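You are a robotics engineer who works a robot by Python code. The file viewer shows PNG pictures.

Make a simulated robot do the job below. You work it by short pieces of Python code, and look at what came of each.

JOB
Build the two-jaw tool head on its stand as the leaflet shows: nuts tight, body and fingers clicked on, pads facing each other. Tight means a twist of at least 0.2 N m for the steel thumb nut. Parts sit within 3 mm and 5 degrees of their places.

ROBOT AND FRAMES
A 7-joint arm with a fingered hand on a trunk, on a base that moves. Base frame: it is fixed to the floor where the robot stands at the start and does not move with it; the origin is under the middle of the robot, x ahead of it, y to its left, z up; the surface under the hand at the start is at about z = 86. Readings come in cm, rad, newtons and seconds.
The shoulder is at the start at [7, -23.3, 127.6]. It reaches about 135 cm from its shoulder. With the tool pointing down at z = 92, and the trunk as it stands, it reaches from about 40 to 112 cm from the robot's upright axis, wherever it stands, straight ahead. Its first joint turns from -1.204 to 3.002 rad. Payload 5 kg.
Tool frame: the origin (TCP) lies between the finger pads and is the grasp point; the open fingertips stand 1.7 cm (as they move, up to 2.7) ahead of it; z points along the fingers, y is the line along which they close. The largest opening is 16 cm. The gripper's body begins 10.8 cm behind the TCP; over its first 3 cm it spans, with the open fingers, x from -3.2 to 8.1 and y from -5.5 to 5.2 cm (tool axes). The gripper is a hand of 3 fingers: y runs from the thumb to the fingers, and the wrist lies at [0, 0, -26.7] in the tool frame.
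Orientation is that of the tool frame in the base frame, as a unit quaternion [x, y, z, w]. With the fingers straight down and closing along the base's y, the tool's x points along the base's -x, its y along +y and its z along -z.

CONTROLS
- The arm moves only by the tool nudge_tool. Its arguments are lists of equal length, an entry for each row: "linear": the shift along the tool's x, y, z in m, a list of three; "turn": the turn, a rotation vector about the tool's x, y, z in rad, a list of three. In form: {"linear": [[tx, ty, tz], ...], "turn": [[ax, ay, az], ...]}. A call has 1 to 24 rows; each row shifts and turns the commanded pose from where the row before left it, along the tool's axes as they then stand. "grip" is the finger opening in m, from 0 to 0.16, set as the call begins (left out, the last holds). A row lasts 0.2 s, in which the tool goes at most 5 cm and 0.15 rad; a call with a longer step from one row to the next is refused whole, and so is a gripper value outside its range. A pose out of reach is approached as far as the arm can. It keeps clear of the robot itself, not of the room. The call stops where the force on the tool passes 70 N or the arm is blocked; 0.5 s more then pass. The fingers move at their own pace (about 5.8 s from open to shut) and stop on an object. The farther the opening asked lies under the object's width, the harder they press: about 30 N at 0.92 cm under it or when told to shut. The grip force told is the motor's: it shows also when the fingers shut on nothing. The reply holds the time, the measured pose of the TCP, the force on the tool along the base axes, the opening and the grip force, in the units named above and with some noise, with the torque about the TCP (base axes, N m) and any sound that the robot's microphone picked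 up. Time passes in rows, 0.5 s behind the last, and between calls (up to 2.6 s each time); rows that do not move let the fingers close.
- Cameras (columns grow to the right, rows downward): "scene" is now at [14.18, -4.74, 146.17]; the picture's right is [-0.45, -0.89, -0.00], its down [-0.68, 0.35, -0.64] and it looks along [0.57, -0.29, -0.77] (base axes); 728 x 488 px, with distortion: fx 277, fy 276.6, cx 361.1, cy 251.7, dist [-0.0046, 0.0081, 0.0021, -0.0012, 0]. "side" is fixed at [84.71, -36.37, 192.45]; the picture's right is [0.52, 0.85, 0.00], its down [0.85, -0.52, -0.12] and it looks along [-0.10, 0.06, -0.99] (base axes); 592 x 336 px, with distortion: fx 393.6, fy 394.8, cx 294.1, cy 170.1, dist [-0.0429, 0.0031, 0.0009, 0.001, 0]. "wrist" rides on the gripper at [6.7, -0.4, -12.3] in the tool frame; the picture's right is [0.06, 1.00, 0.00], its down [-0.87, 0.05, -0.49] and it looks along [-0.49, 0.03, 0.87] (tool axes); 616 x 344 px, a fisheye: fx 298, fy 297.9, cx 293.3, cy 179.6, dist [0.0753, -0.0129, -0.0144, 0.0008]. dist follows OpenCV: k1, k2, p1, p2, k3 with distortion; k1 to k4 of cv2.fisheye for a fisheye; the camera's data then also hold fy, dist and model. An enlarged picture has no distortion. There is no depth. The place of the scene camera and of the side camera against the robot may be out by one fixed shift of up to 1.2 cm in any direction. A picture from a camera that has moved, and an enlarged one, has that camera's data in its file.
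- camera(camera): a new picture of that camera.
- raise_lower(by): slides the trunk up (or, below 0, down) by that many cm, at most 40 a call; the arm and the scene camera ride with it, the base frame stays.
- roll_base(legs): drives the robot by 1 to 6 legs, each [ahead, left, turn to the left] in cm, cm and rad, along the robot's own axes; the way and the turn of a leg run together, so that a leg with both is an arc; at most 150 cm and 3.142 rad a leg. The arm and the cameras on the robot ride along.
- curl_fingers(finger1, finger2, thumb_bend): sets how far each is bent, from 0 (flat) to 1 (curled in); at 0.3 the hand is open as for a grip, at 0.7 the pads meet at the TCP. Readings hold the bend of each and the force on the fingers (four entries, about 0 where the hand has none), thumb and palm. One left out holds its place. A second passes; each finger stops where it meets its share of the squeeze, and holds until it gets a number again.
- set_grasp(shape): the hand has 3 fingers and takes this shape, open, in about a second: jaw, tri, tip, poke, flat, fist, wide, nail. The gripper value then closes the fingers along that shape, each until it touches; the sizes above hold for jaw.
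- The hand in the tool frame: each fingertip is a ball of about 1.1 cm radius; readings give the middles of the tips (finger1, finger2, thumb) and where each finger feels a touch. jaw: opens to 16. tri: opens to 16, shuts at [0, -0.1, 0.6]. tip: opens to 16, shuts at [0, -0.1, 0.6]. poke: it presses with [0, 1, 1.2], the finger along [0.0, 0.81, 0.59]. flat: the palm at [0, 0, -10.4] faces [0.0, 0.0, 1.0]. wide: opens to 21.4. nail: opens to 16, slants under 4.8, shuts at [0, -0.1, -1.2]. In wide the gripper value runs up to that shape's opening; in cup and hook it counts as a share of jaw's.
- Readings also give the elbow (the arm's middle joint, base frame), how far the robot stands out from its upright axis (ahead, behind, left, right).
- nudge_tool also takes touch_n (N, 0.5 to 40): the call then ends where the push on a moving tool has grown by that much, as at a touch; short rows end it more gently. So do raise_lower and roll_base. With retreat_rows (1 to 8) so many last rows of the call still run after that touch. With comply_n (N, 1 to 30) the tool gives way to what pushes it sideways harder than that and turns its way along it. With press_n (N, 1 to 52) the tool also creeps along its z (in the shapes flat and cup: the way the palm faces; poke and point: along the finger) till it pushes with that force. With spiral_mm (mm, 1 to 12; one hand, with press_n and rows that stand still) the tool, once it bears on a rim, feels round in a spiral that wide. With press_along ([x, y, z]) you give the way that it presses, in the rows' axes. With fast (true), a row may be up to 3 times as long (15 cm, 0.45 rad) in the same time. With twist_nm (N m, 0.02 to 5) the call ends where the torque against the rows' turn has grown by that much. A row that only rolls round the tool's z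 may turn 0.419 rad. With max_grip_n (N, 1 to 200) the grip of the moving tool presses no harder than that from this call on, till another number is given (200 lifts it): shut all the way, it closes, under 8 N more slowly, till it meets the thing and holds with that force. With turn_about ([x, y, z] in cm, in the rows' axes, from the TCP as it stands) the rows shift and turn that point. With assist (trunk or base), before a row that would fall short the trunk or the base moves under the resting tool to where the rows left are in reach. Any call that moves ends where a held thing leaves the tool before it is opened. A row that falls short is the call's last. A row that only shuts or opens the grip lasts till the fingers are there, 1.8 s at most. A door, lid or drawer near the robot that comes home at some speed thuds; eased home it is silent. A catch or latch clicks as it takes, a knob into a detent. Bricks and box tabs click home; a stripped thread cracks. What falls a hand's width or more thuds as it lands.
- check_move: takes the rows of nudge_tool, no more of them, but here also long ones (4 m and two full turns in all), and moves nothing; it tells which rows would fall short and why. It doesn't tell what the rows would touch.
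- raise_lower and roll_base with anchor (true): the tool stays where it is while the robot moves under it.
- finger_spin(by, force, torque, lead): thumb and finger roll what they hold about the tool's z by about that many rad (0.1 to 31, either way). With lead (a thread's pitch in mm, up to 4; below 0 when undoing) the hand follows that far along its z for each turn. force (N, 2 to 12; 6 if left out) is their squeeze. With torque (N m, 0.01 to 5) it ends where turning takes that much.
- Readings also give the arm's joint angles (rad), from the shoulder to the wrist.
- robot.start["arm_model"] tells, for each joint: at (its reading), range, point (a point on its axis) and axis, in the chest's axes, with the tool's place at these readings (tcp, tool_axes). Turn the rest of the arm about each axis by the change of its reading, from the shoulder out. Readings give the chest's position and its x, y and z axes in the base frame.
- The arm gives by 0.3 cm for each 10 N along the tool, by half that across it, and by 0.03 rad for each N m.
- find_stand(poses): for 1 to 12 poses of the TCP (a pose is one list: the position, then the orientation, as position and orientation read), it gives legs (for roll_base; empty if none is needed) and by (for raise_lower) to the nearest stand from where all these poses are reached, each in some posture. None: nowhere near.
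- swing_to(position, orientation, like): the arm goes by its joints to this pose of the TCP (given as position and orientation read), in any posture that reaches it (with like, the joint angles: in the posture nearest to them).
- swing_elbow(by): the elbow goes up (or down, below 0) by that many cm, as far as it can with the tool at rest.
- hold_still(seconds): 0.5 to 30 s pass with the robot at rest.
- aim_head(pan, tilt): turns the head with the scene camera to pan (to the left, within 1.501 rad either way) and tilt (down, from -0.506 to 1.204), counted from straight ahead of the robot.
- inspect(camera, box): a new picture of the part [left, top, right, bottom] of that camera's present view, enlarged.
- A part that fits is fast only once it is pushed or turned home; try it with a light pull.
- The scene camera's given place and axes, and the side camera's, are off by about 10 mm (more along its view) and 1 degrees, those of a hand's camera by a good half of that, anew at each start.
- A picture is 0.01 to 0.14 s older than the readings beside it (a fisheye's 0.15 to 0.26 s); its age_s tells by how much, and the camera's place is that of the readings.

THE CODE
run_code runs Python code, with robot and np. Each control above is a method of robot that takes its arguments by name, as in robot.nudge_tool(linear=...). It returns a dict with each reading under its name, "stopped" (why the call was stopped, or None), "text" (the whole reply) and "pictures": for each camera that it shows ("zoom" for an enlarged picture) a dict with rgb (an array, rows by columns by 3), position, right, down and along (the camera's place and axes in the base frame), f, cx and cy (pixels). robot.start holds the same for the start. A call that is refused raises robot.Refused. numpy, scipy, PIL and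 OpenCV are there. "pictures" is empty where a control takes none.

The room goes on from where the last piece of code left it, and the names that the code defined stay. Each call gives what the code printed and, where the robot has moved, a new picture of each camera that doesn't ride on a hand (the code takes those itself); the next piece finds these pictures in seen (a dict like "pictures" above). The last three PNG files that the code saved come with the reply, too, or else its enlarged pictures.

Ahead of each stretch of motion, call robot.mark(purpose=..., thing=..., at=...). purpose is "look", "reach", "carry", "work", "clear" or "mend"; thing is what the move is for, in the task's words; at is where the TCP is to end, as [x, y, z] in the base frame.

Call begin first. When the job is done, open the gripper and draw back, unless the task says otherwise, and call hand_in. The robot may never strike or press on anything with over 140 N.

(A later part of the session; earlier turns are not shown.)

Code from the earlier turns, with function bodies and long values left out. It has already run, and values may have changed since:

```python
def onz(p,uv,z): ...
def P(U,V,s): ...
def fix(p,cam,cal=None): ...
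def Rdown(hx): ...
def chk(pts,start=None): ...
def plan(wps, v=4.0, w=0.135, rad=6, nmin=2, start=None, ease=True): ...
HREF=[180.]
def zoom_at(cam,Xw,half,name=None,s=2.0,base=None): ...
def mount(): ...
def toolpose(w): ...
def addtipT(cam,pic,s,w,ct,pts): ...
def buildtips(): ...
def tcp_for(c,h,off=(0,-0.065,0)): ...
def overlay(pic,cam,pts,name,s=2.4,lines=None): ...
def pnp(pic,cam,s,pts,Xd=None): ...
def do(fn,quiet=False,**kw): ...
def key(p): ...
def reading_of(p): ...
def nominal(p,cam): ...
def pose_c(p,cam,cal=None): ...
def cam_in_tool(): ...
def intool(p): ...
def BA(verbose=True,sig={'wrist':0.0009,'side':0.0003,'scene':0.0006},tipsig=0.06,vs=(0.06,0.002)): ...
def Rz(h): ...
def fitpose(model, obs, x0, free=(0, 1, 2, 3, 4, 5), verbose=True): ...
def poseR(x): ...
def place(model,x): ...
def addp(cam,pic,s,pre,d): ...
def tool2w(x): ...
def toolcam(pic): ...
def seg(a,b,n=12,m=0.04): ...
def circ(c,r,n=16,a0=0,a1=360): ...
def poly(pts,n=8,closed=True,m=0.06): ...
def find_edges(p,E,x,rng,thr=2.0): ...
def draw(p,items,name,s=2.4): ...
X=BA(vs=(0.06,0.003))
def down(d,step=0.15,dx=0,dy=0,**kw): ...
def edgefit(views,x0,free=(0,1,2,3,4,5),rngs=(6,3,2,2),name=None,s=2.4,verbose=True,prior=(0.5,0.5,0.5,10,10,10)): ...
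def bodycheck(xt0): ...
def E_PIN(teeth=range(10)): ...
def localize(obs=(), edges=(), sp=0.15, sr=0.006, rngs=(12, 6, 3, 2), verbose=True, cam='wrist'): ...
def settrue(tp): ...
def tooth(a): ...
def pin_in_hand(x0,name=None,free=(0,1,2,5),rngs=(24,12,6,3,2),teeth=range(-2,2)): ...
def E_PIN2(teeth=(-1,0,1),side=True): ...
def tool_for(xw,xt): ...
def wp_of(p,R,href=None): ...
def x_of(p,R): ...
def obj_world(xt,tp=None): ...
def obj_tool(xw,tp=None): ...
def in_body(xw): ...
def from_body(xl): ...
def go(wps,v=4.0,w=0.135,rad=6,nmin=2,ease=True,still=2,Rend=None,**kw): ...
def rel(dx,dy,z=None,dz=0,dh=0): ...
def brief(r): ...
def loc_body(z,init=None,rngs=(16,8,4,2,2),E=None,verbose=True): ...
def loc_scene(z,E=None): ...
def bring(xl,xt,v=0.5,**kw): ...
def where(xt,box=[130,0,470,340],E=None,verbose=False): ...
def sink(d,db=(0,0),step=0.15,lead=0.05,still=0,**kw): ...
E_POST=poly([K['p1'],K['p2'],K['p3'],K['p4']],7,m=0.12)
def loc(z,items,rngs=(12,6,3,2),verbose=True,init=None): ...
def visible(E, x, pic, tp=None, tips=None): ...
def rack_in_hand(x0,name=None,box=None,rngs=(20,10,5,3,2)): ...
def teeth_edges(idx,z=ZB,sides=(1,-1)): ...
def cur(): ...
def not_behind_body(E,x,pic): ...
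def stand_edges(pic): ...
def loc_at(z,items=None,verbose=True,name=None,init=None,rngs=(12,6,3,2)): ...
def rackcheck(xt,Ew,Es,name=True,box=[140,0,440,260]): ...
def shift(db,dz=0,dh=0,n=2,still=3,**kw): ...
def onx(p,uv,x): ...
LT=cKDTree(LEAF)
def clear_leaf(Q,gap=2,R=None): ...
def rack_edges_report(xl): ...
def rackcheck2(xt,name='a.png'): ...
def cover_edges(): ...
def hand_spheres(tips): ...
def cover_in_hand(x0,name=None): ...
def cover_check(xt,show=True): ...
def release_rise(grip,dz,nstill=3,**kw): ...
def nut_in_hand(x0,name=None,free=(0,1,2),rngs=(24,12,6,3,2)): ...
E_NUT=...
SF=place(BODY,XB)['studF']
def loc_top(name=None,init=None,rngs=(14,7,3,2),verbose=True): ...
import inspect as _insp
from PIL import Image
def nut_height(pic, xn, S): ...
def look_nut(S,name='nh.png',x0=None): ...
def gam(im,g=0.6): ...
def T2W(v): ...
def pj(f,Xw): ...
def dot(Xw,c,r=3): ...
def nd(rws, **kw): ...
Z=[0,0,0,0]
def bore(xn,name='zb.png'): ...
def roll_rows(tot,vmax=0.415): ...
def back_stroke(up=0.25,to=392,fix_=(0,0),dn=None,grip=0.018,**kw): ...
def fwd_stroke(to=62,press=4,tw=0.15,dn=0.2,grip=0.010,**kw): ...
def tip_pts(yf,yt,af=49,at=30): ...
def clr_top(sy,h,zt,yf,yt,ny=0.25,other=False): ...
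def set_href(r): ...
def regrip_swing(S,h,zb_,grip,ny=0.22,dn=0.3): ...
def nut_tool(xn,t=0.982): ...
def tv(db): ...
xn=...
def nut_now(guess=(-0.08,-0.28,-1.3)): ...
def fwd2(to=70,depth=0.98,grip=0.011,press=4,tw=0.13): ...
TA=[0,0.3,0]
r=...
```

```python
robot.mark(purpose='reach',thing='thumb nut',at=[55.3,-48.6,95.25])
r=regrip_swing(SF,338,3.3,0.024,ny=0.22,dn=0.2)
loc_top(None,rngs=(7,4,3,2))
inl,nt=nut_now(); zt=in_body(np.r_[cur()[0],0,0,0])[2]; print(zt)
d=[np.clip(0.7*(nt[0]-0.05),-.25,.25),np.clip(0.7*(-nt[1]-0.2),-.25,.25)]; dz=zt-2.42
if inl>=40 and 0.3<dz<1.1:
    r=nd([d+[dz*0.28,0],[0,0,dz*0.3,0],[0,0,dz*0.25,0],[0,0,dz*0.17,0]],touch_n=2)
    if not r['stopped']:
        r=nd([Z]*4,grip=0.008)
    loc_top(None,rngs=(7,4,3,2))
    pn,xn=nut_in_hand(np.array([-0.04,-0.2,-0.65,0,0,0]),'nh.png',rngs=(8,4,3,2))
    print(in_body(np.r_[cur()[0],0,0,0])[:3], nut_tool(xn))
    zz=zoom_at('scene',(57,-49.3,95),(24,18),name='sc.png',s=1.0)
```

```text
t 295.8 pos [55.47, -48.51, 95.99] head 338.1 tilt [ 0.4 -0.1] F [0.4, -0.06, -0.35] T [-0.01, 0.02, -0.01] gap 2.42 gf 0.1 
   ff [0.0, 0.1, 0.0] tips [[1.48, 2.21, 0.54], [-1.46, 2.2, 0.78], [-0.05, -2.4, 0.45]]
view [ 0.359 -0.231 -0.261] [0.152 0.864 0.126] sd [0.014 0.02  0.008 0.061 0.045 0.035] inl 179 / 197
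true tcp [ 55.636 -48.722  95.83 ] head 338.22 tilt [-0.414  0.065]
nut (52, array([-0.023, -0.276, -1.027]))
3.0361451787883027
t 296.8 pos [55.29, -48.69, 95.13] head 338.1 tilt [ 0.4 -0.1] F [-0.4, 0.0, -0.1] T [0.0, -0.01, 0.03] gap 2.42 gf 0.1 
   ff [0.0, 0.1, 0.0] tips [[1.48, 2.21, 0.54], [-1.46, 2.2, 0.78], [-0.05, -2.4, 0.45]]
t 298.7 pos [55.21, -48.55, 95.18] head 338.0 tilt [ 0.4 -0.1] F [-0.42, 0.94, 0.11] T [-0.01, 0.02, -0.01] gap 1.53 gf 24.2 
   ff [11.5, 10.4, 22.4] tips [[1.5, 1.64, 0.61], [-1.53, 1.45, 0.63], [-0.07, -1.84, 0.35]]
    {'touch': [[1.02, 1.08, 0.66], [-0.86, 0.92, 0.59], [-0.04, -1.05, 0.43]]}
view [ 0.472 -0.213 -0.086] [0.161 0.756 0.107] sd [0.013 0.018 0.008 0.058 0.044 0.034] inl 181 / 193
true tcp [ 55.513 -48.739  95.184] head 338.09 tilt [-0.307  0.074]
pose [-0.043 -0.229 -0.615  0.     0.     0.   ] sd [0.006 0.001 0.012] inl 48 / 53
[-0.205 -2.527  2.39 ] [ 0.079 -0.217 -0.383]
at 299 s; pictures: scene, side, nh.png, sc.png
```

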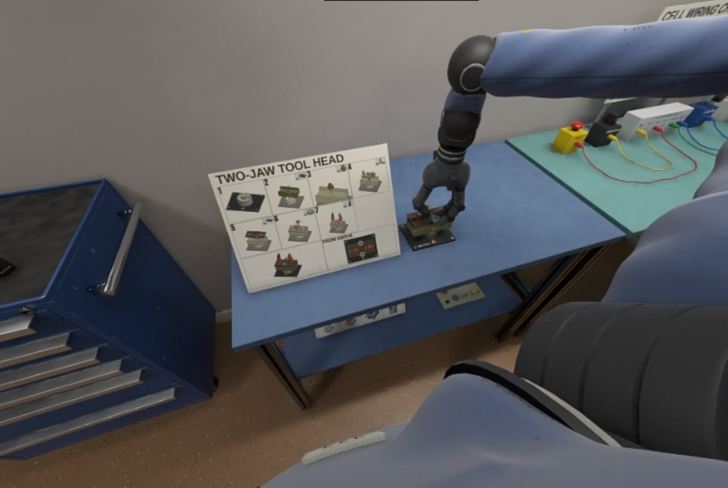

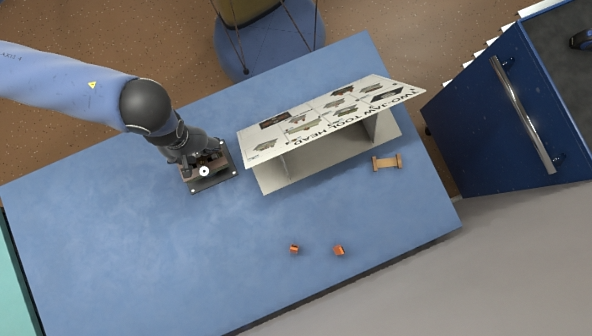

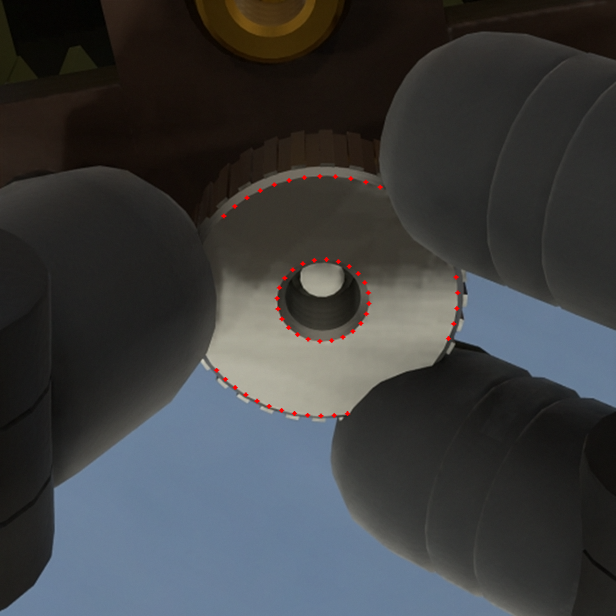

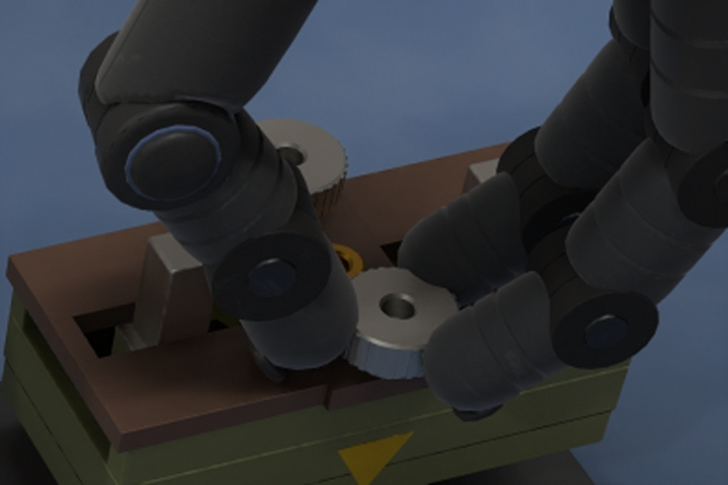

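```python
robot.mark(purpose='work',thing='thumb nut',at=[55.3,-48.6,95.15])
r=nd([[0,0,0,0.045]]*15,turn_about=[0.02,0.22,0],twist_nm=0.3)
print(HREF)
zz=zoom_at('scene',(57,-49.3,95),(24,18),name='sc.png',s=1.0)
pn,xn=nut_in_hand(np.array([-0.05,-0.2,-0.62,0,0,0]),'nh.png',rngs=(5,3,2))
```

```text
t 304.1 pos [55.49, -48.76, 95.25] head 299.6 tilt [ 0.6 -0.3] F [4.4, -4.2, 0.6] T [0.02, -0.05, 0.22] gap 1.47 gf 22.7 
   ff [19.0, 13.0, 19.9] tips [[1.45, 1.54, 0.65], [-1.56, 1.63, 0.52], [-0.07, -1.84, 0.35]]
    {'touch': [[0.87, 1.11, 0.56], [-0.87, 1.13, 0.65], [-0.16, -0.94, 0.5]]}
[np.float64(299.58433733443576)]
pose [ 0.062 -0.183 -0.387  0.     0.     0.   ] sd [0.011 0.003 0.024] inl 13 / 53
at 304 s; pictures: scene, side, sc.png, nh.png
```

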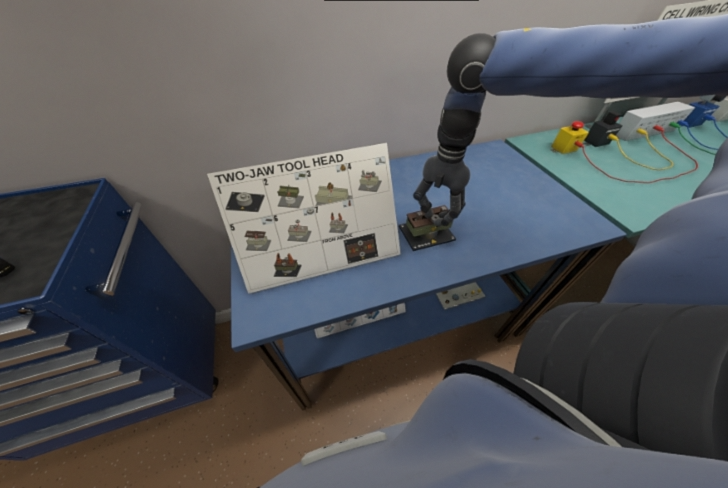

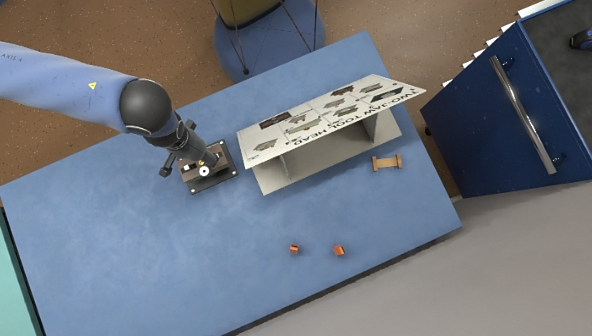

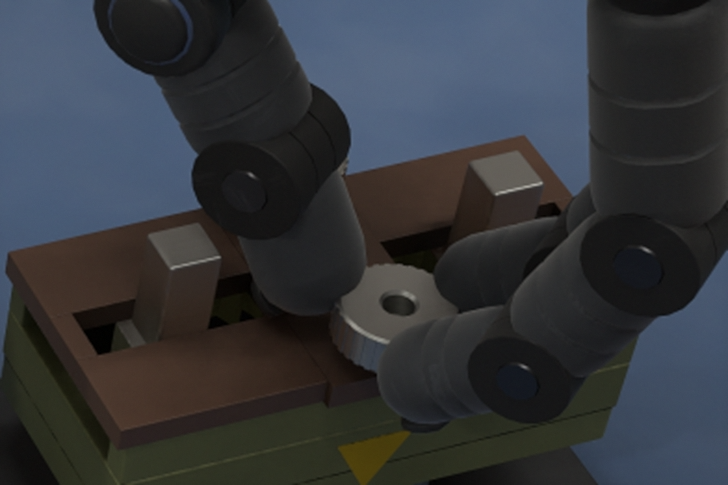

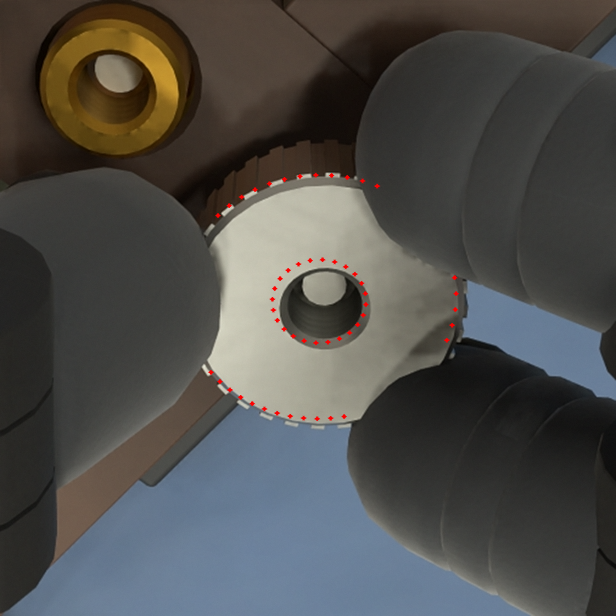

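```python
r=nd([[0,0,0,0.03]]*2,turn_about=[0.02,0.22,0],twist_nm=0.1)
print(HREF)
z=robot.inspect(camera='wrist',box=[245,115,325,195])['pictures']['zoom']
Image.fromarray(gam(z['rgb'])).save('z.png')
```

```text
t 304.7 pos [55.59, -48.82, 95.26] head 296.4 tilt [ 0.3 -0. ] F [5.0, -6.3, 1.4] T [0.0, -0.05, 0.23] gap 1.47 gf 22.4 
   ff [20.2, 13.2, 20.3] tips [[1.52, 1.37, 0.62], [-1.56, 1.63, 0.52], [-0.07, -1.84, 0.35]]
    {'touch': [[0.91, 1.03, 0.65], [-0.93, 1.21, 0.62], [-0.06, -0.89, 0.46]]}
[np.float64(296.4019185412898)]
at 305 s; pictures: scene, side, z.png
```

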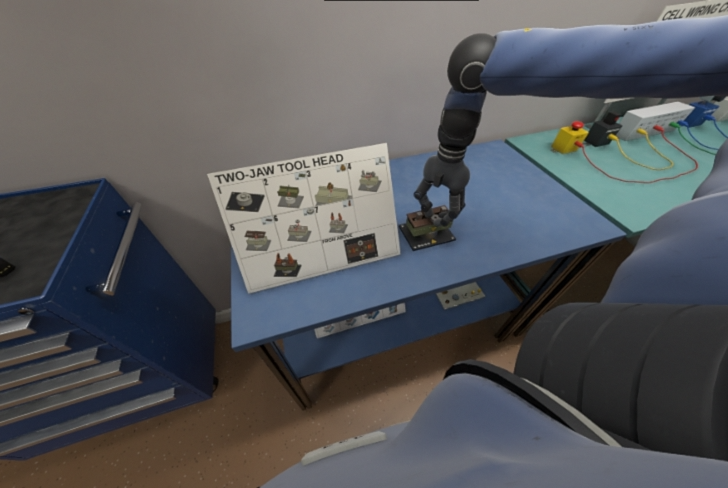

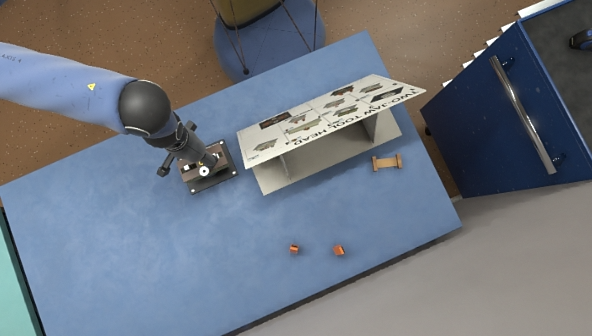

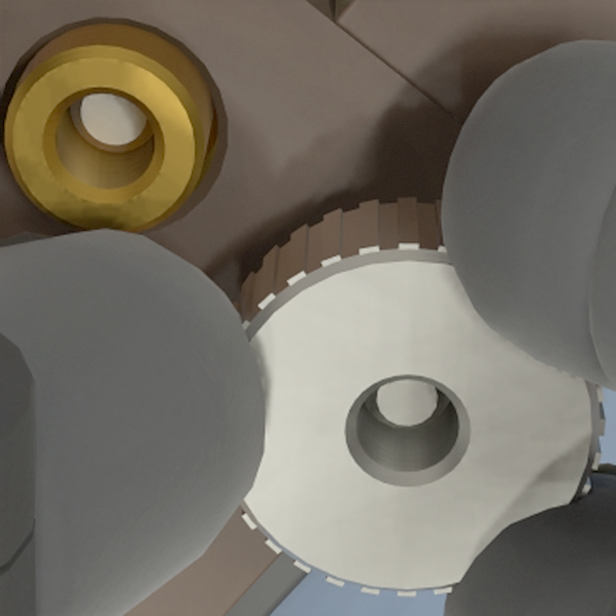

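```python
robot.mark(purpose='reach',thing='thumb nut',at=[55.25,-48.6,95.2])
r=nd([Z,Z,[0,0,-0.8,0],Z]+roll_rows(np.radians(HREF[0]-338),0.3)+[Z],grip=0.0225,turn_about=[0,0.22,0])
loc_top(None,rngs=(7,4,3,2))
inl,nt=nut_now(); zt=in_body(np.r_[cur()[0],0,0,0])[2]; print(zt)
d=[np.clip(0.7*(nt[0]-0.0),-.25,.25),np.clip(0.7*(-nt[1]-0.2),-.25,.25)]; dz=zt-2.40
if inl>=40 and 0.3<dz<1.1:
    r=nd([d+[dz*0.28,0],[0,0,dz*0.3,0],[0,0,dz*0.25,0],[0,0,dz*0.17,0]],touch_n=2.5)
    if not r['stopped']:
        r=nd([Z]*4,grip=0.007)
    loc_top(None,rngs=(7,4,3,2))
    pn,xn=nut_in_hand(np.array([-0.04,-0.2,-0.65,0,0,0]),'nh.png',rngs=(8,4,3,2))
    print(in_body(np.r_[cur()[0],0,0,0])[:3], nut_tool(xn))
```

```text
t 308.2 pos [55.14, -48.68, 96.02] head 337.5 tilt [0.4 0.2] F [0.4, 0.5, -0.2] T [0.01, 0.0, -0.01] gap 2.24 gf 0.0 
   ff [0.0, 0.0, 0.1] tips [[1.54, 2.12, 0.57], [-1.48, 2.21, 0.69], [0.02, -2.34, 0.37]]
view [ 0.445 -0.281 -0.087] [-0.002  0.634 -1.891] sd [0.014 0.02  0.008 0.06  0.047 0.036] inl 189 / 200
true tcp [ 55.521 -48.753  96.003] head 335.62 tilt [-0.248  0.154]
nut (51, array([ 0.073, -0.207, -1.202]))
3.2086596935398006
t 309.3 pos [55.25, -48.66, 95.29] head 337.3 tilt [0.4 0.2] F [0.1, -0.6, -0.2] T [-0.02, 0.01, 0.02] gap 2.24 gf 0.0 
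   ff [0.0, 0.1, 0.1] tips [[1.54, 2.12, 0.57], [-1.48, 2.21, 0.69], [0.02, -2.34, 0.37]]
t 311.0 pos [55.26, -48.63, 95.24] head 337.3 tilt [0.4 0. ] F [0.05, 0.09, 0.13] T [-0.05, -0.02, -0.04] gap 1.63 gf 30.5 
   ff [12.9, 13.1, 25.3] tips [[1.44, 1.69, 0.53], [-1.52, 1.47, 0.45], [-0.02, -1.79, 0.29]]
    {'touch': [[0.98, 1.1, 0.46], [-0.96, 1.01, 0.56], [-0.02, -0.9, 0.42]]}
view [ 0.428 -0.137 -0.176] [0.167 0.687 0.058] sd [0.013 0.018 0.008 0.058 0.043 0.034] inl 179 / 195
true tcp [ 55.537 -48.737  95.146] head 337.33 tilt [-0.327  0.212]
pose [ 0.219 -0.215 -0.122  0.     0.     0.   ] sd [0.008 0.003 0.016] inl 31 / 53
[-0.21  -2.504  2.352] [ 0.336 -0.204  0.102]
at 311 s; pictures: scene, side, nh.png
```

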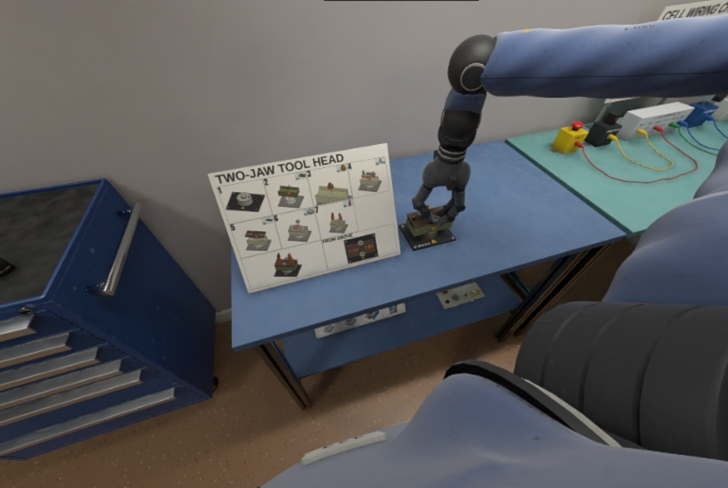

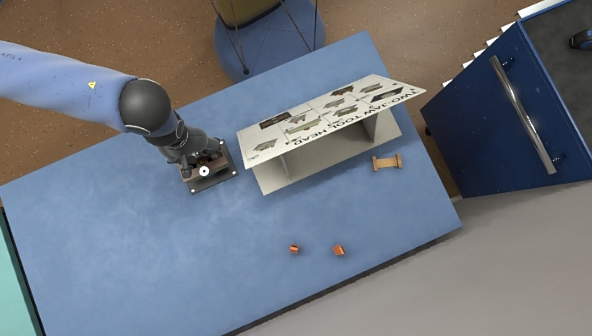

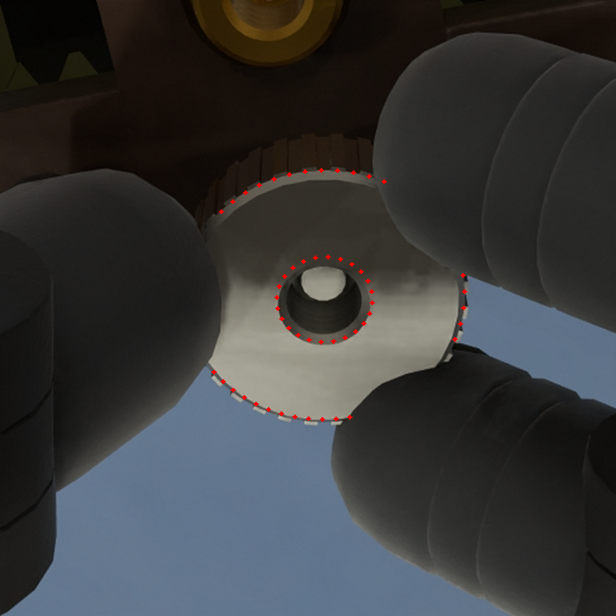

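```python
robot.mark(purpose='work',thing='thumb nut',at=[55.3,-48.6,95.2])
r=nd([[0,0,0,0.042]]*14,turn_about=[0.02,0.2,0],twist_nm=0.35)
print(HREF); print(r['text'][-300:])
z=robot.inspect(camera='wrist',box=[225,105,335,205])['pictures']['zoom']
Image.fromarray(gam(z['rgb'])).save('z.png')
zz=zoom_at('scene',(57,-49.3,95),(24,18),name='sc.png',s=1.0)
```

```text
t 316.1 pos [55.58, -48.73, 95.2] head 304.3 tilt [ 0.4 -0.1] F [5.1, -4.0, 0.6] T [0.03, -0.01, 0.32] gap 1.55 gf 27.6 
   ff [21.0, 15.2, 25.0] tips [[1.54, 1.46, 0.48], [-1.51, 1.71, 0.66], [0.02, -1.78, 0.39]]
    {'touch': [[0.93, 0.9, 0.51], [-0.98, 1.1, 0.58], [-0.02, -1.05, 0.37]]}
[np.float64(304.30618298945143)]
he tool's z of: [4.189, -1.571]
trunk travel left (down, up): [-66.6, 27.4]
robot x, y, heading: [-0.19, 0.05, 0.0]
stands out: [62.5, 28.0, 28.0, 86.6]
chest position: [0.41, -0.73, 127.61]
chest axes: [[1.0, 0.0, -0.0034], [0.0, 1.0, 0.0062], [0.0034, -0.0062, 1.0]]
head pan, tilt: [-0.469, 0.867]
at 316 s; pictures: scene, side, z.png, sc.png
```

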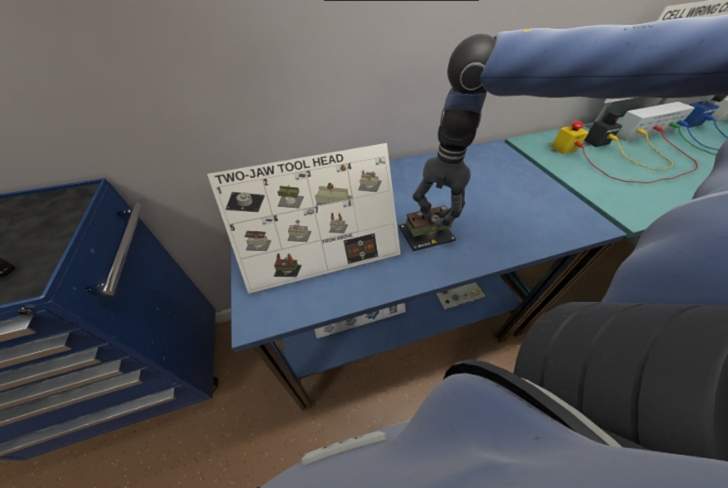

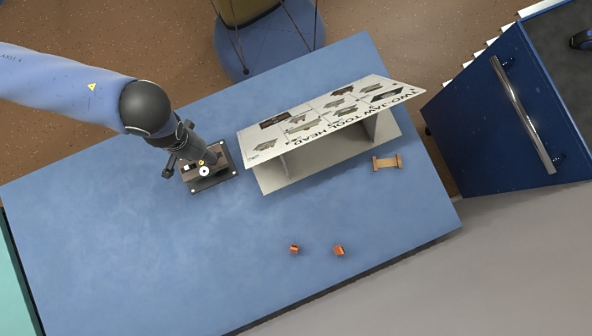

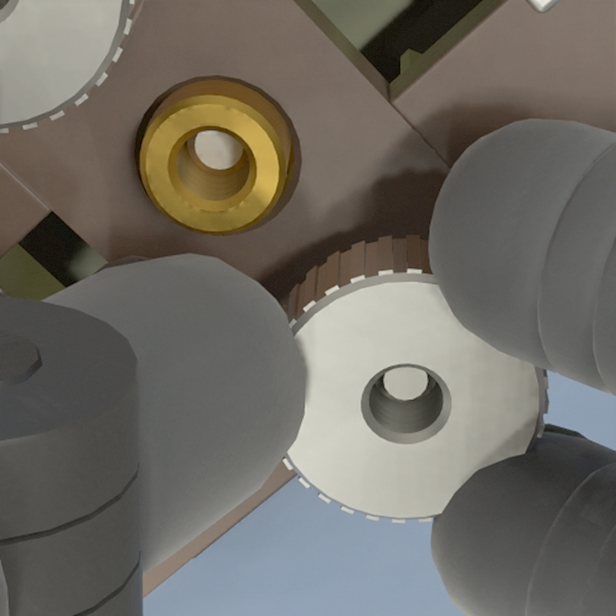

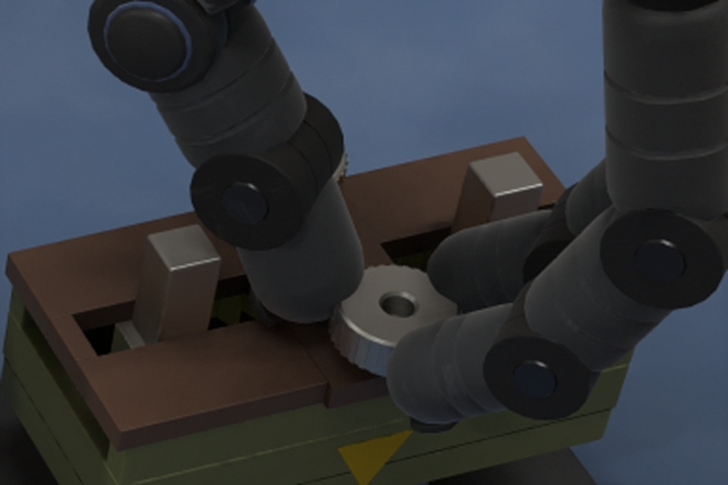

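```python
print({k:np.round(v,2) for k,v in X.items() if k.startswith('f')})
c=robot.inspect(camera='scene',box=[312,200,358,246])['pictures']['zoom']; Image.fromarray(c['rgb']).save('z7.png')
c=robot.inspect(camera='scene',box=[338,228,386,266])['pictures']['zoom']; Image.fromarray(c['rgb']).save('z8.png')
zs=robot.inspect(camera='side',box=[278,228,356,272])['pictures']['zoom']; Image.fromarray(zs['rgb']).resize((1184,672),Image.LANCZOS).save('zs.png')
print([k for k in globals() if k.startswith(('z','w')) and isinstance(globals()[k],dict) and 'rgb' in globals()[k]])
```

```text
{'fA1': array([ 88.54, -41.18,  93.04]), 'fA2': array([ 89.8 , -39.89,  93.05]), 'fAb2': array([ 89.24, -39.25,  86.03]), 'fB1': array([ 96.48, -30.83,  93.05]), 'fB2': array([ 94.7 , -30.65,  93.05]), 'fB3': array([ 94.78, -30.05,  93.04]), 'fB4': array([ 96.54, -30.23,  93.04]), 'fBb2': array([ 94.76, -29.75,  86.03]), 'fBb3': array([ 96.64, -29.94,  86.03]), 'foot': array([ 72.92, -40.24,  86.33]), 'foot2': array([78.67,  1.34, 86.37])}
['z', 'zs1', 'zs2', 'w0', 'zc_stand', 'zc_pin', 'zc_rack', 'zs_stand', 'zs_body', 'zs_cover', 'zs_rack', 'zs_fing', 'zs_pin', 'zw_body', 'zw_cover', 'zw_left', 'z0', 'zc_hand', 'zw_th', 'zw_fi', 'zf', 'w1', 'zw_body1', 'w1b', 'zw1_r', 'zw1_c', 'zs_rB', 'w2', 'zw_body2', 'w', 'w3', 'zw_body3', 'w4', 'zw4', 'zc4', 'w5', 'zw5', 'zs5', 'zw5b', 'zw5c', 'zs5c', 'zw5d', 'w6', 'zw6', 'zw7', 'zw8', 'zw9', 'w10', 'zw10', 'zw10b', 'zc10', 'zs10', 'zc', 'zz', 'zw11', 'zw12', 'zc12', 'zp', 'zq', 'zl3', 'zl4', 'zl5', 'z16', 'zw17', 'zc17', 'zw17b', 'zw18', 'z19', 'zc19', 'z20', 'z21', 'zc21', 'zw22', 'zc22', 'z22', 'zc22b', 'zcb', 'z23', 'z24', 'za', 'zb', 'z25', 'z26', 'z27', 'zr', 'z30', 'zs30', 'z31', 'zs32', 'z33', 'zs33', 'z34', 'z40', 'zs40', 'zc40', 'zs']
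at 316 s; pictures: z7.png, z8.png, zs.png
```

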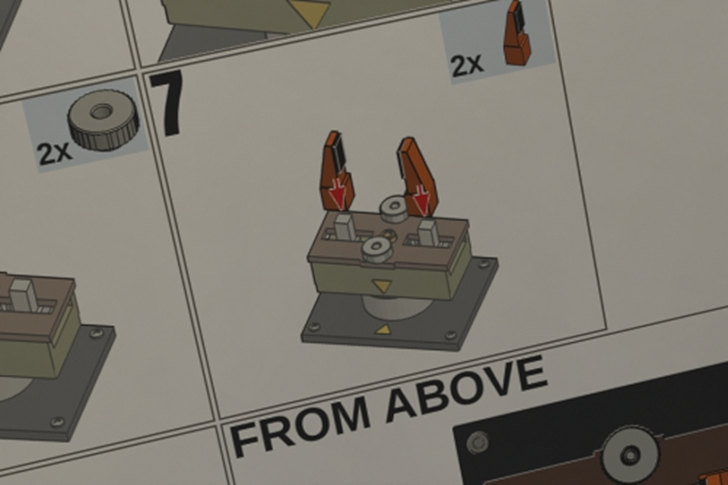

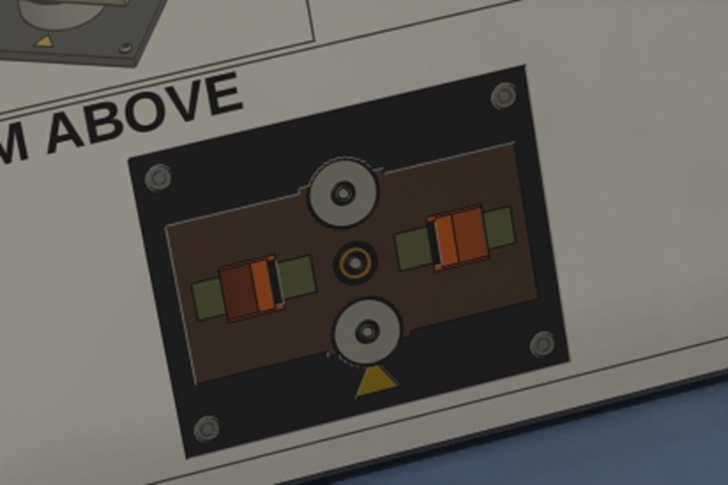

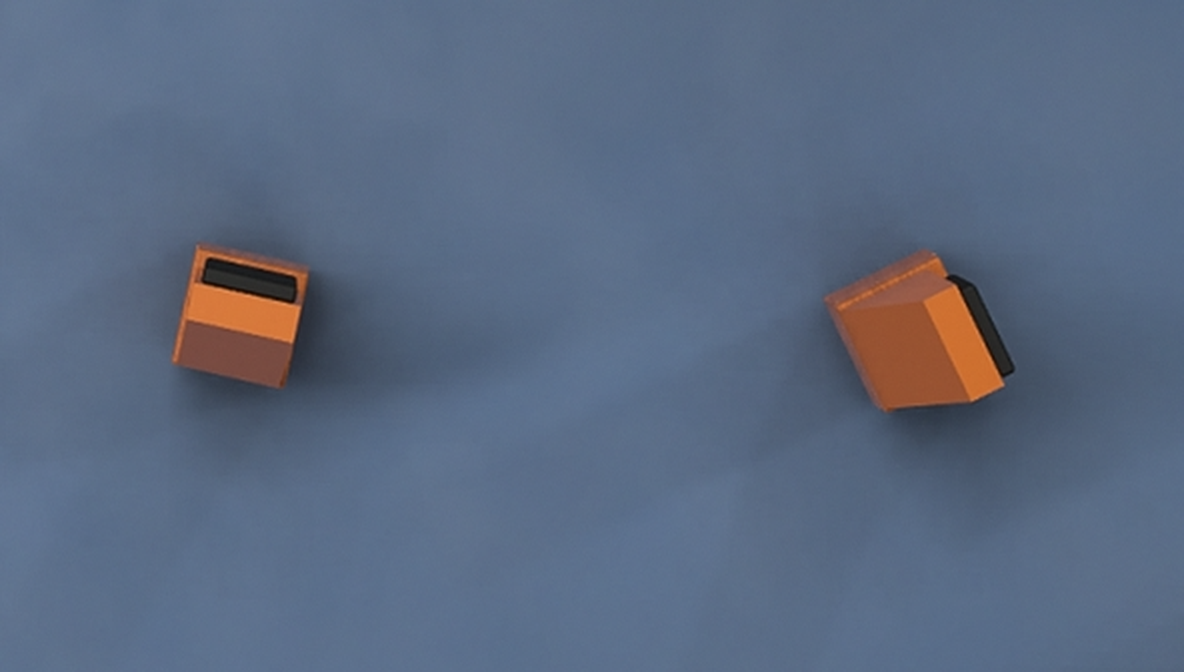

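```python
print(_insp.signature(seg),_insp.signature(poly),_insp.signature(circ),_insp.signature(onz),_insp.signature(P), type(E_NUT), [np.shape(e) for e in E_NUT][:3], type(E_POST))
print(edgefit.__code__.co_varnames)
fs=fix(zs,'side'); sc_=1184/zs['rgb'].shape[1]
def ray_z(f,u,v,z,s_=1):
    u=(u+0.5)/s_-0.5; v=(v+0.5)/s_-0.5
    d=f['along']+(u-f['cx'])/f['f']*f['right']+(v-f['cy'])/f['f']*f['down']; t=(z-f['position'][2])/d[2]; return f['position']+t*d
for nm,pts in (('A',[(196,283),(301,305),(294,342),(188,320)]),('B',[(957,284),(1004,386),(971,402),(924,300)])):
    W=np.array([ray_z(fs,u,v,93.05,sc_) for u,v in pts]); c_=W.mean(0); e=(W[1]-W[0]+W[2]-W[3])/2
    print(nm,W,c_,np.degrees(np.arctan2(e[1],e[0]))+90,np.linalg.norm(e),np.linalg.norm(W[0]-W[3]))
for nm,pts,z in (('A bottom',[(199,243),(309,266)],86.05),('A sh',[(173,362),(286,388)],88.45),('B bottom',[(824,299),(932,250)],86.05),('B sh',[(884,412),(940,259)],88.45)):
    print(nm,np.array([ray_z(fs,u,v,z,sc_) for u,v in pts]))
```

```text
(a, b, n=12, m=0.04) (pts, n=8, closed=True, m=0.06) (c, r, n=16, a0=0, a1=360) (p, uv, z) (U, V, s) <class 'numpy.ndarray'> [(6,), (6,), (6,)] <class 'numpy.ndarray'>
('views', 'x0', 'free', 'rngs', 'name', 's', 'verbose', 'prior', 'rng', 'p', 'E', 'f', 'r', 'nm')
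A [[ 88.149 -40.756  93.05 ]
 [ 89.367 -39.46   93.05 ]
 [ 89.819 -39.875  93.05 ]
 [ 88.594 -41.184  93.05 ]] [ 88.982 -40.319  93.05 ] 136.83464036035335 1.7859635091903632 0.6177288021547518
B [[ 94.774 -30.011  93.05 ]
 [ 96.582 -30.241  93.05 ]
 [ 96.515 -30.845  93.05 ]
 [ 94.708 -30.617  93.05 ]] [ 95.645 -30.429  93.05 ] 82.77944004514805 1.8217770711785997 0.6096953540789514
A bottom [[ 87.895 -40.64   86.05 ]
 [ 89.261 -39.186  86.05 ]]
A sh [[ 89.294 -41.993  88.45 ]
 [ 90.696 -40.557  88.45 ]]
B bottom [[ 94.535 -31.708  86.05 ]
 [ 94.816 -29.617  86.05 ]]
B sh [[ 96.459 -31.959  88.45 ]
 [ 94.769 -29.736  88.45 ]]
at 316 s; pictures: none, as the robot has not moved
```

```python
XFA=np.array([89.27,-40.59,86.05,0,0,136.8]); XFB=np.array([95.60,-30.81,86.05,0,0,82.8])
loc_top(None,init=np.array([0.3,-0.15,-0.05,0,0,0.]),rngs=(7,4,3,2))
p0=cur()[0]; hA=406.8
wps=[(p0[0],p0[1],98.8,306),(67,-53.5,99,340),(80,-48,99,375),(XFA[0]-1,XFA[1]-0.6,98,403),(XFA[0],XFA[1],95.6,hA)]
Q=plan([(p0[0],p0[1],96.6,HREF[0])]+wps); print(len(Q),clear_leaf(Q,4.5))
o_=chk(wps)
PP=from_body([3.69,0,2.47,0,0,0])[:3]; PM=from_body([-3.69,0,2.47,0,0,0])[:3]; print(PP,PM)
print('-x post',clear_leaf(np.array([[PM[0],PM[1],z_,172] for z_ in (95,97,99,101,103,105)]),2),clear_leaf(np.array([[PM[0],PM[1],z_,172] for z_ in (95,97,99,101,103,105)]),4))
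for x_ in (61,64,67,70,73):
    print(x_,[clear_leaf(np.array([[x_,y_,99.5,h_] for h_ in (172,200,230)]),2).tolist() for y_ in (-46,-48,-50)])
```

```text
view [ 0.282 -0.075 -0.083] [0.026 0.091 1.647] sd [0.014 0.017 0.011 0.058 0.047 0.04 ] inl 151 / 164
true tcp [ 55.693 -48.919  95.126] head 305.95 tilt [ 0.268 -0.024]
17 [ 5.3  5.4  5.3  5.6  6.2  6.7  6.7  6.4  6.4  7.   8.   9.3 10.7 12.3 13.7 14.7 15.1]
would fall short: row 4, 5 (row 4: joint 3, 7 at its end (1 is at the shoulder); short by 0.9 cm and 0.052 rad; another posture of the arm reaches the last pose; with assist the robot looks for a place from which the rows are in reach)
fingertips at the last pose, as now bent (base frame): [[91.3, -41.6, 95.3], [89.4, -43.9, 95.2], [88.0, -40.4, 95.3]]
[ 57.47  -52.95   95.264] [ 58.504 -45.642  95.264]
-x post [0.7 1.2 2.  2.7 3.3 4. ] [0.1 0.8 1.4 2.1 2.7 3.5]
61 [[0.7, 1.9, 3.3], [2.6, 3.4, 5.0], [4.5, 5.0, 6.9]]
64 [[0.4, 0.1, 2.1], [2.1, 2.0, 3.9], [4.1, 4.0, 5.7]]
67 [[0.3, 0.5, 0.9], [2.1, 2.2, 2.9], [4.0, 4.1, 4.8]]
70 [[0.8, 0.6, 1.3], [2.7, 2.6, 3.2], [4.6, 4.5, 5.0]]
73 [[2.6, 1.9, 1.9], [4.1, 3.5, 3.7], [5.7, 5.3, 5.6]]
at 316 s; pictures: scene, side, 767_zoom.png
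```

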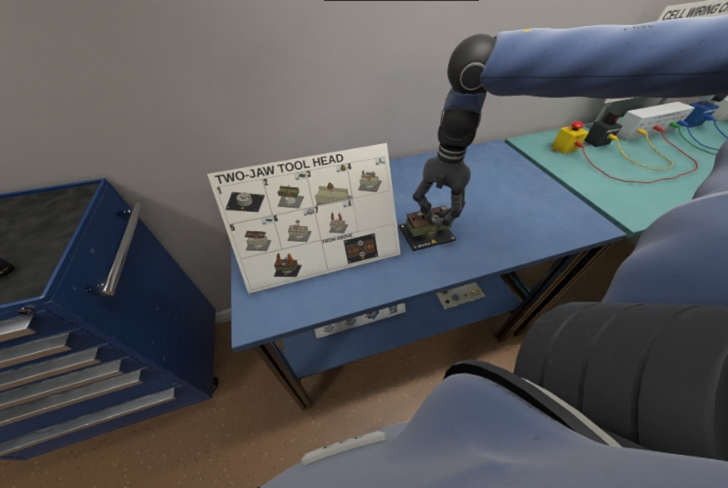

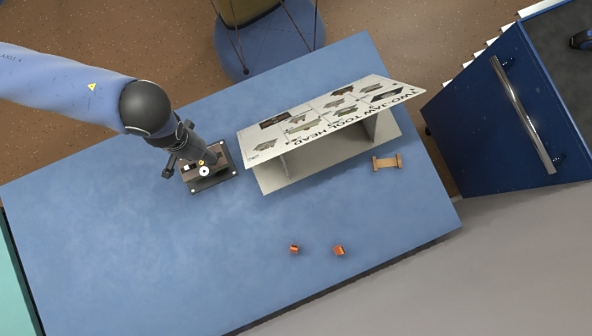

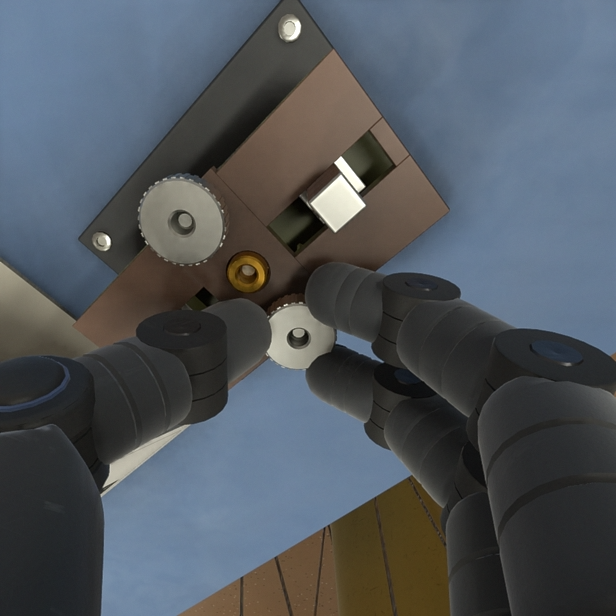

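```python
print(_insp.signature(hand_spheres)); HSn=hand_spheres(2); print(np.round(np.array(HSn),1) if not isinstance(HSn,tuple) else [np.round(a_,1) for a_ in HSn])
for h_ in (82,172,262,352): print(h_,clear_leaf(np.array([[PM[0],PM[1],95.6,h_]]),2),clear_leaf(np.array([[PM[0],PM[1],95.6,h_]]),3.5))
for hh in (46.8,136.8,226.8,316.8,390):
    print(hh); o_=chk([(p0[0],p0[1],98.8,306),(67,-53.5,99,306+(hh-306)*.35),(80,-48,99,306+(hh-306)*.7),(XFA[0],XFA[1],95.6,hh),(XFA[0],XFA[1],88.4,hh)])
```

```text
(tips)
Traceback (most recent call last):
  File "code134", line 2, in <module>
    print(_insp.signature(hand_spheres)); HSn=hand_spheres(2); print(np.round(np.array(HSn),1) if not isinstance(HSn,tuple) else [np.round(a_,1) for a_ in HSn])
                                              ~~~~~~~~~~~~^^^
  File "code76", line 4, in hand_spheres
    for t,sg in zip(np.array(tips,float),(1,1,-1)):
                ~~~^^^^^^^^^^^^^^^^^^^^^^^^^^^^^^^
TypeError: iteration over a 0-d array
at 316 s; pictures: none, as the robot has not moved
```

```python
HSn=np.array(hand_spheres([[1.5,1.75,0.6],[-1.5,1.75,0.6],[0,-1.9,0.5]])); print(np.round(HSn,1).tolist())
for h_ in (82,172,262,352):
    W=np.array([PM[0],PM[1],95.8])+HSn[:,:3]@Rdown(h_).T; dd,ii=LT.query(W); dd=dd-HSn[:,3]; k=np.argsort(dd)[:3]
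    print(h_,[(round(dd[j],1),HSn[j].round(1).tolist(),LT.data[ii[j]].round(1).tolist()) for j in k])
for hh in (46.8,136.8,226.8,316.8,390):
    print(hh); o_=chk([(p0[0],p0[1],98.8,306),(67,-53.5,99,306+(hh-306)*.35),(80,-48,99,306+(hh-306)*.7),(XFA[0],XFA[1],95.6,hh),(XFA[0],XFA[1],88.4,hh)])
```

```text
[[1.5, 1.8, 0.6, 1.2], [1.5, 2.1, -0.1, 1.2], [1.5, 2.5, -0.8, 1.2], [1.5, 2.9, -1.4, 1.2], [1.5, 3.3, -2.1, 1.2], [1.5, 3.3, -2.1, 1.5], [1.5, 3.7, -3.1, 1.5], [1.5, 4.2, -4.0, 1.5], [1.5, 4.6, -5.0, 1.5], [1.5, 5.1, -5.9, 1.5], [1.5, 5.1, -5.9, 1.6], [1.5, 4.7, -7.2, 1.6], [1.5, 4.3, -8.4, 1.6], [1.5, 4.0, -9.7, 1.6], [1.5, 3.6, -11.0, 1.6], [-1.5, 1.8, 0.6, 1.2], [-1.5, 2.1, -0.1, 1.2], [-1.5, 2.5, -0.8, 1.2], [-1.5, 2.9, -1.4, 1.2], [-1.5, 3.3, -2.1, 1.2], [-1.5, 3.3, -2.1, 1.5], [-1.5, 3.7, -3.1, 1.5], [-1.5, 4.2, -4.0, 1.5], [-1.5, 4.6, -5.0, 1.5], [-1.5, 5.1, -5.9, 1.5], [-1.5, 5.1, -5.9, 1.6], [-1.5, 4.7, -7.2, 1.6], [-1.5, 4.3, -8.4, 1.6], [-1.5, 4.0, -9.7, 1.6], [-1.5, 3.6, -11.0, 1.6], [0.0, -1.9, 0.5, 1.2], [0.0, -2.3, -0.2, 1.2], [0.0, -2.7, -0.8, 1.2], [0.0, -3.0, -1.5, 1.2], [0.0, -3.4, -2.1, 1.2], [0.0, -3.4, -2.1, 1.5], [0.0, -3.9, -3.1, 1.5], [0.0, -4.3, -4.0, 1.5], [0.0, -4.7, -5.0, 1.5], [0.0, -5.1, -5.9, 1.5], [0.0, -5.1, -5.9, 1.6], [0.0, -4.8, -7.2, 1.6], [0.0, -4.4, -8.4, 1.6], [0.0, -4.0, -9.7, 1.6], [0.0, -3.6, -11.0, 1.6], [0.0, -2.5, -14.0, 3.6], [0.0, 0.0, -14.0, 3.6], [0.0, 2.5, -14.0, 3.6], [7.2, -0.4, -13.8, 1.9], [5.0, -0.4, -13.5, 1.0], [-4.5, 1.0, -17.0, 1.8], [0.0, 0.0, -19.0, 4.0], [0.0, 0.0, -23.0, 4.0], [0.0, 0.0, -27.0, 4.0]]
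82 [(np.float64(4.3), [1.5, 4.3, -8.4, 1.6], [63.9, -39.0, 104.2]), (np.float64(4.3), [1.5, 4.7, -7.2, 1.6], [63.4, -38.9, 103.3]), (np.float64(4.4), [1.5, 4.0, -9.7, 1.6], [64.4, -39.0, 105.1])]
172 [(np.float64(1.1), [-1.5, 5.1, -5.9, 1.6], [62.2, -38.7, 101.2]), (np.float64(1.2), [-1.5, 5.1, -5.9, 1.5], [62.2, -38.7, 101.2]), (np.float64(1.4), [-1.5, 4.6, -5.0, 1.5], [61.7, -38.7, 100.3])]
262 [(np.float64(4.7), [-1.5, 1.8, 0.6, 1.2], [58.5, -38.2, 94.7]), (np.float64(4.9), [-1.5, 2.1, -0.1, 1.2], [58.8, -38.3, 95.1]), (np.float64(5.0), [0.0, -2.5, -14.0, 3.6], [65.9, -39.2, 107.6])]
352 [(np.float64(1.8), [0.0, -5.1, -5.9, 1.6], [61.7, -38.7, 100.3]), (np.float64(1.9), [0.0, -4.7, -5.0, 1.5], [61.5, -38.6, 99.9]), (np.float64(1.9), [0.0, -5.1, -5.9, 1.5], [61.7, -38.7, 100.3])]
46.8
every row is in reach
fingertips at the last pose, as now bent (base frame): [[91.4, -41.6, 88.1], [89.5, -43.9, 88.0], [88.1, -40.4, 88.1]]
136.8
every row is in reach
fingertips at the last pose, as now bent (base frame): [[89.3, -39.6, 88.1], [91.6, -41.5, 88.0], [88.0, -42.9, 88.2]]
226.8
every row is in reach
fingertips at the last pose, as now bent (base frame): [[87.3, -41.7, 88.0], [89.2, -39.4, 88.0], [90.6, -42.9, 88.2]]
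316.8
every row is in reach
fingertips at the last pose, as now bent (base frame): [[89.4, -43.7, 88.1], [87.1, -41.8, 87.9], [90.6, -40.4, 88.2]]
390
every row is in reach
fingertips at the last pose, as now bent (base frame): [[91.3, -42.2, 88.1], [88.8, -43.9, 88.0], [88.5, -40.1, 88.1]]
at 316 s; pictures: scene, side
```

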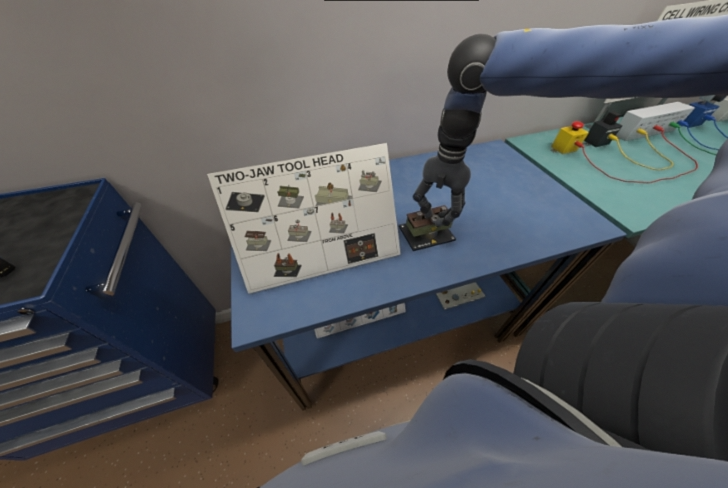

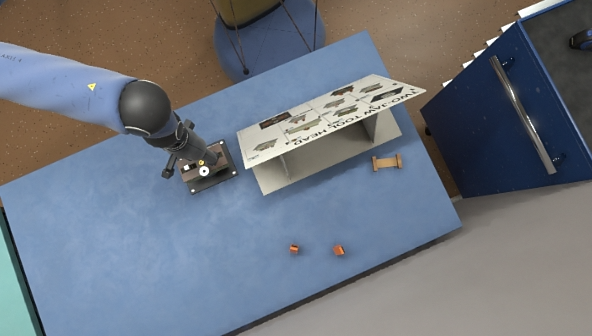

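```python
robot.mark(purpose='clear',thing='thumb nut',at=[55.5,-48.7,96.7])
r=nd([Z,Z,[0,0.05,0,0],[0,0,-0.4,0],[0,0,-1.1,0]],grip=0.0225)
if not r['stopped']:
    loc_top(None,init=np.array([0.3,-0.15,-0.05,0,0,0.]),rngs=(10,5,3,2))
    p0=cur()[0]; hA=136.8
    wps=[(p0[0],p0[1],98.8,302),(67,-53.5,99,255),(80,-48,99,190),(XFA[0]-0.8,XFA[1]-0.5,98.3,142),(XFA[0],XFA[1],95.7,hA)]
    Q=plan(wps); cl=clear_leaf(Q,4.0); print(len(Q),cl.min())
    if cl.min()>3:
        robot.mark(purpose='reach',thing='finger',at=[float(XFA[0]),float(XFA[1]),88.6])
        r=go(wps,grip=0.04,still=3,w=0.145)
        zA=robot.inspect(camera='wrist',box=[215,70,375,230])['pictures']['zoom']
        Image.fromarray(zA['rgb']).resize((924,924),Image.LANCZOS).save('zA.png')
```

```text
t 319.5 pos [55.29, -48.61, 96.72] head 303.7 tilt [ 0.8 -0. ] F [0.1, 0.8, 0.1] T [0.01, 0.02, 0.02] gap 2.25 gf 0.0 
   ff [0.0, 0.1, 0.0] tips [[1.54, 1.92, 0.49], [-1.52, 2.07, 0.61], [0.0, -2.19, 0.42]]
view [ 0.322 -0.253 -0.165] [0.049 0.212 0.068] sd [0.013 0.016 0.009 0.047 0.038 0.034] inl 196 / 214
true tcp [ 55.56  -48.857  96.575] head 303.76 tilt [0.556 0.029]
25 5.7
rows 26
t 322.6 pos [76.32, -49.28, 98.99] head 207.5 tilt [-0.1 -0.4] F [0.6, -0.6, 0.2] T [-0.02, 0.0, -0.01] gap 4.02 gf 0.0 
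   ff [0.0, 0.0, 0.0] tips [[1.47, 3.04, 0.55], [-1.52, 3.04, 0.56], [-0.03, -3.23, 0.47]]
t 325.2 pos [89.25, -40.43, 95.73] head 136.7 tilt [-0.3 -0.2] F [0.38, -0.16, -0.24] T [0.0, 0.02, -0.02] gap 4.02 gf 0.1 
   ff [0.0, 0.0, 0.1] tips [[1.47, 3.04, 0.55], [-1.52, 3.04, 0.56], [-0.03, -3.23, 0.47]]
at 325 s; pictures: scene, side, zA.png
```

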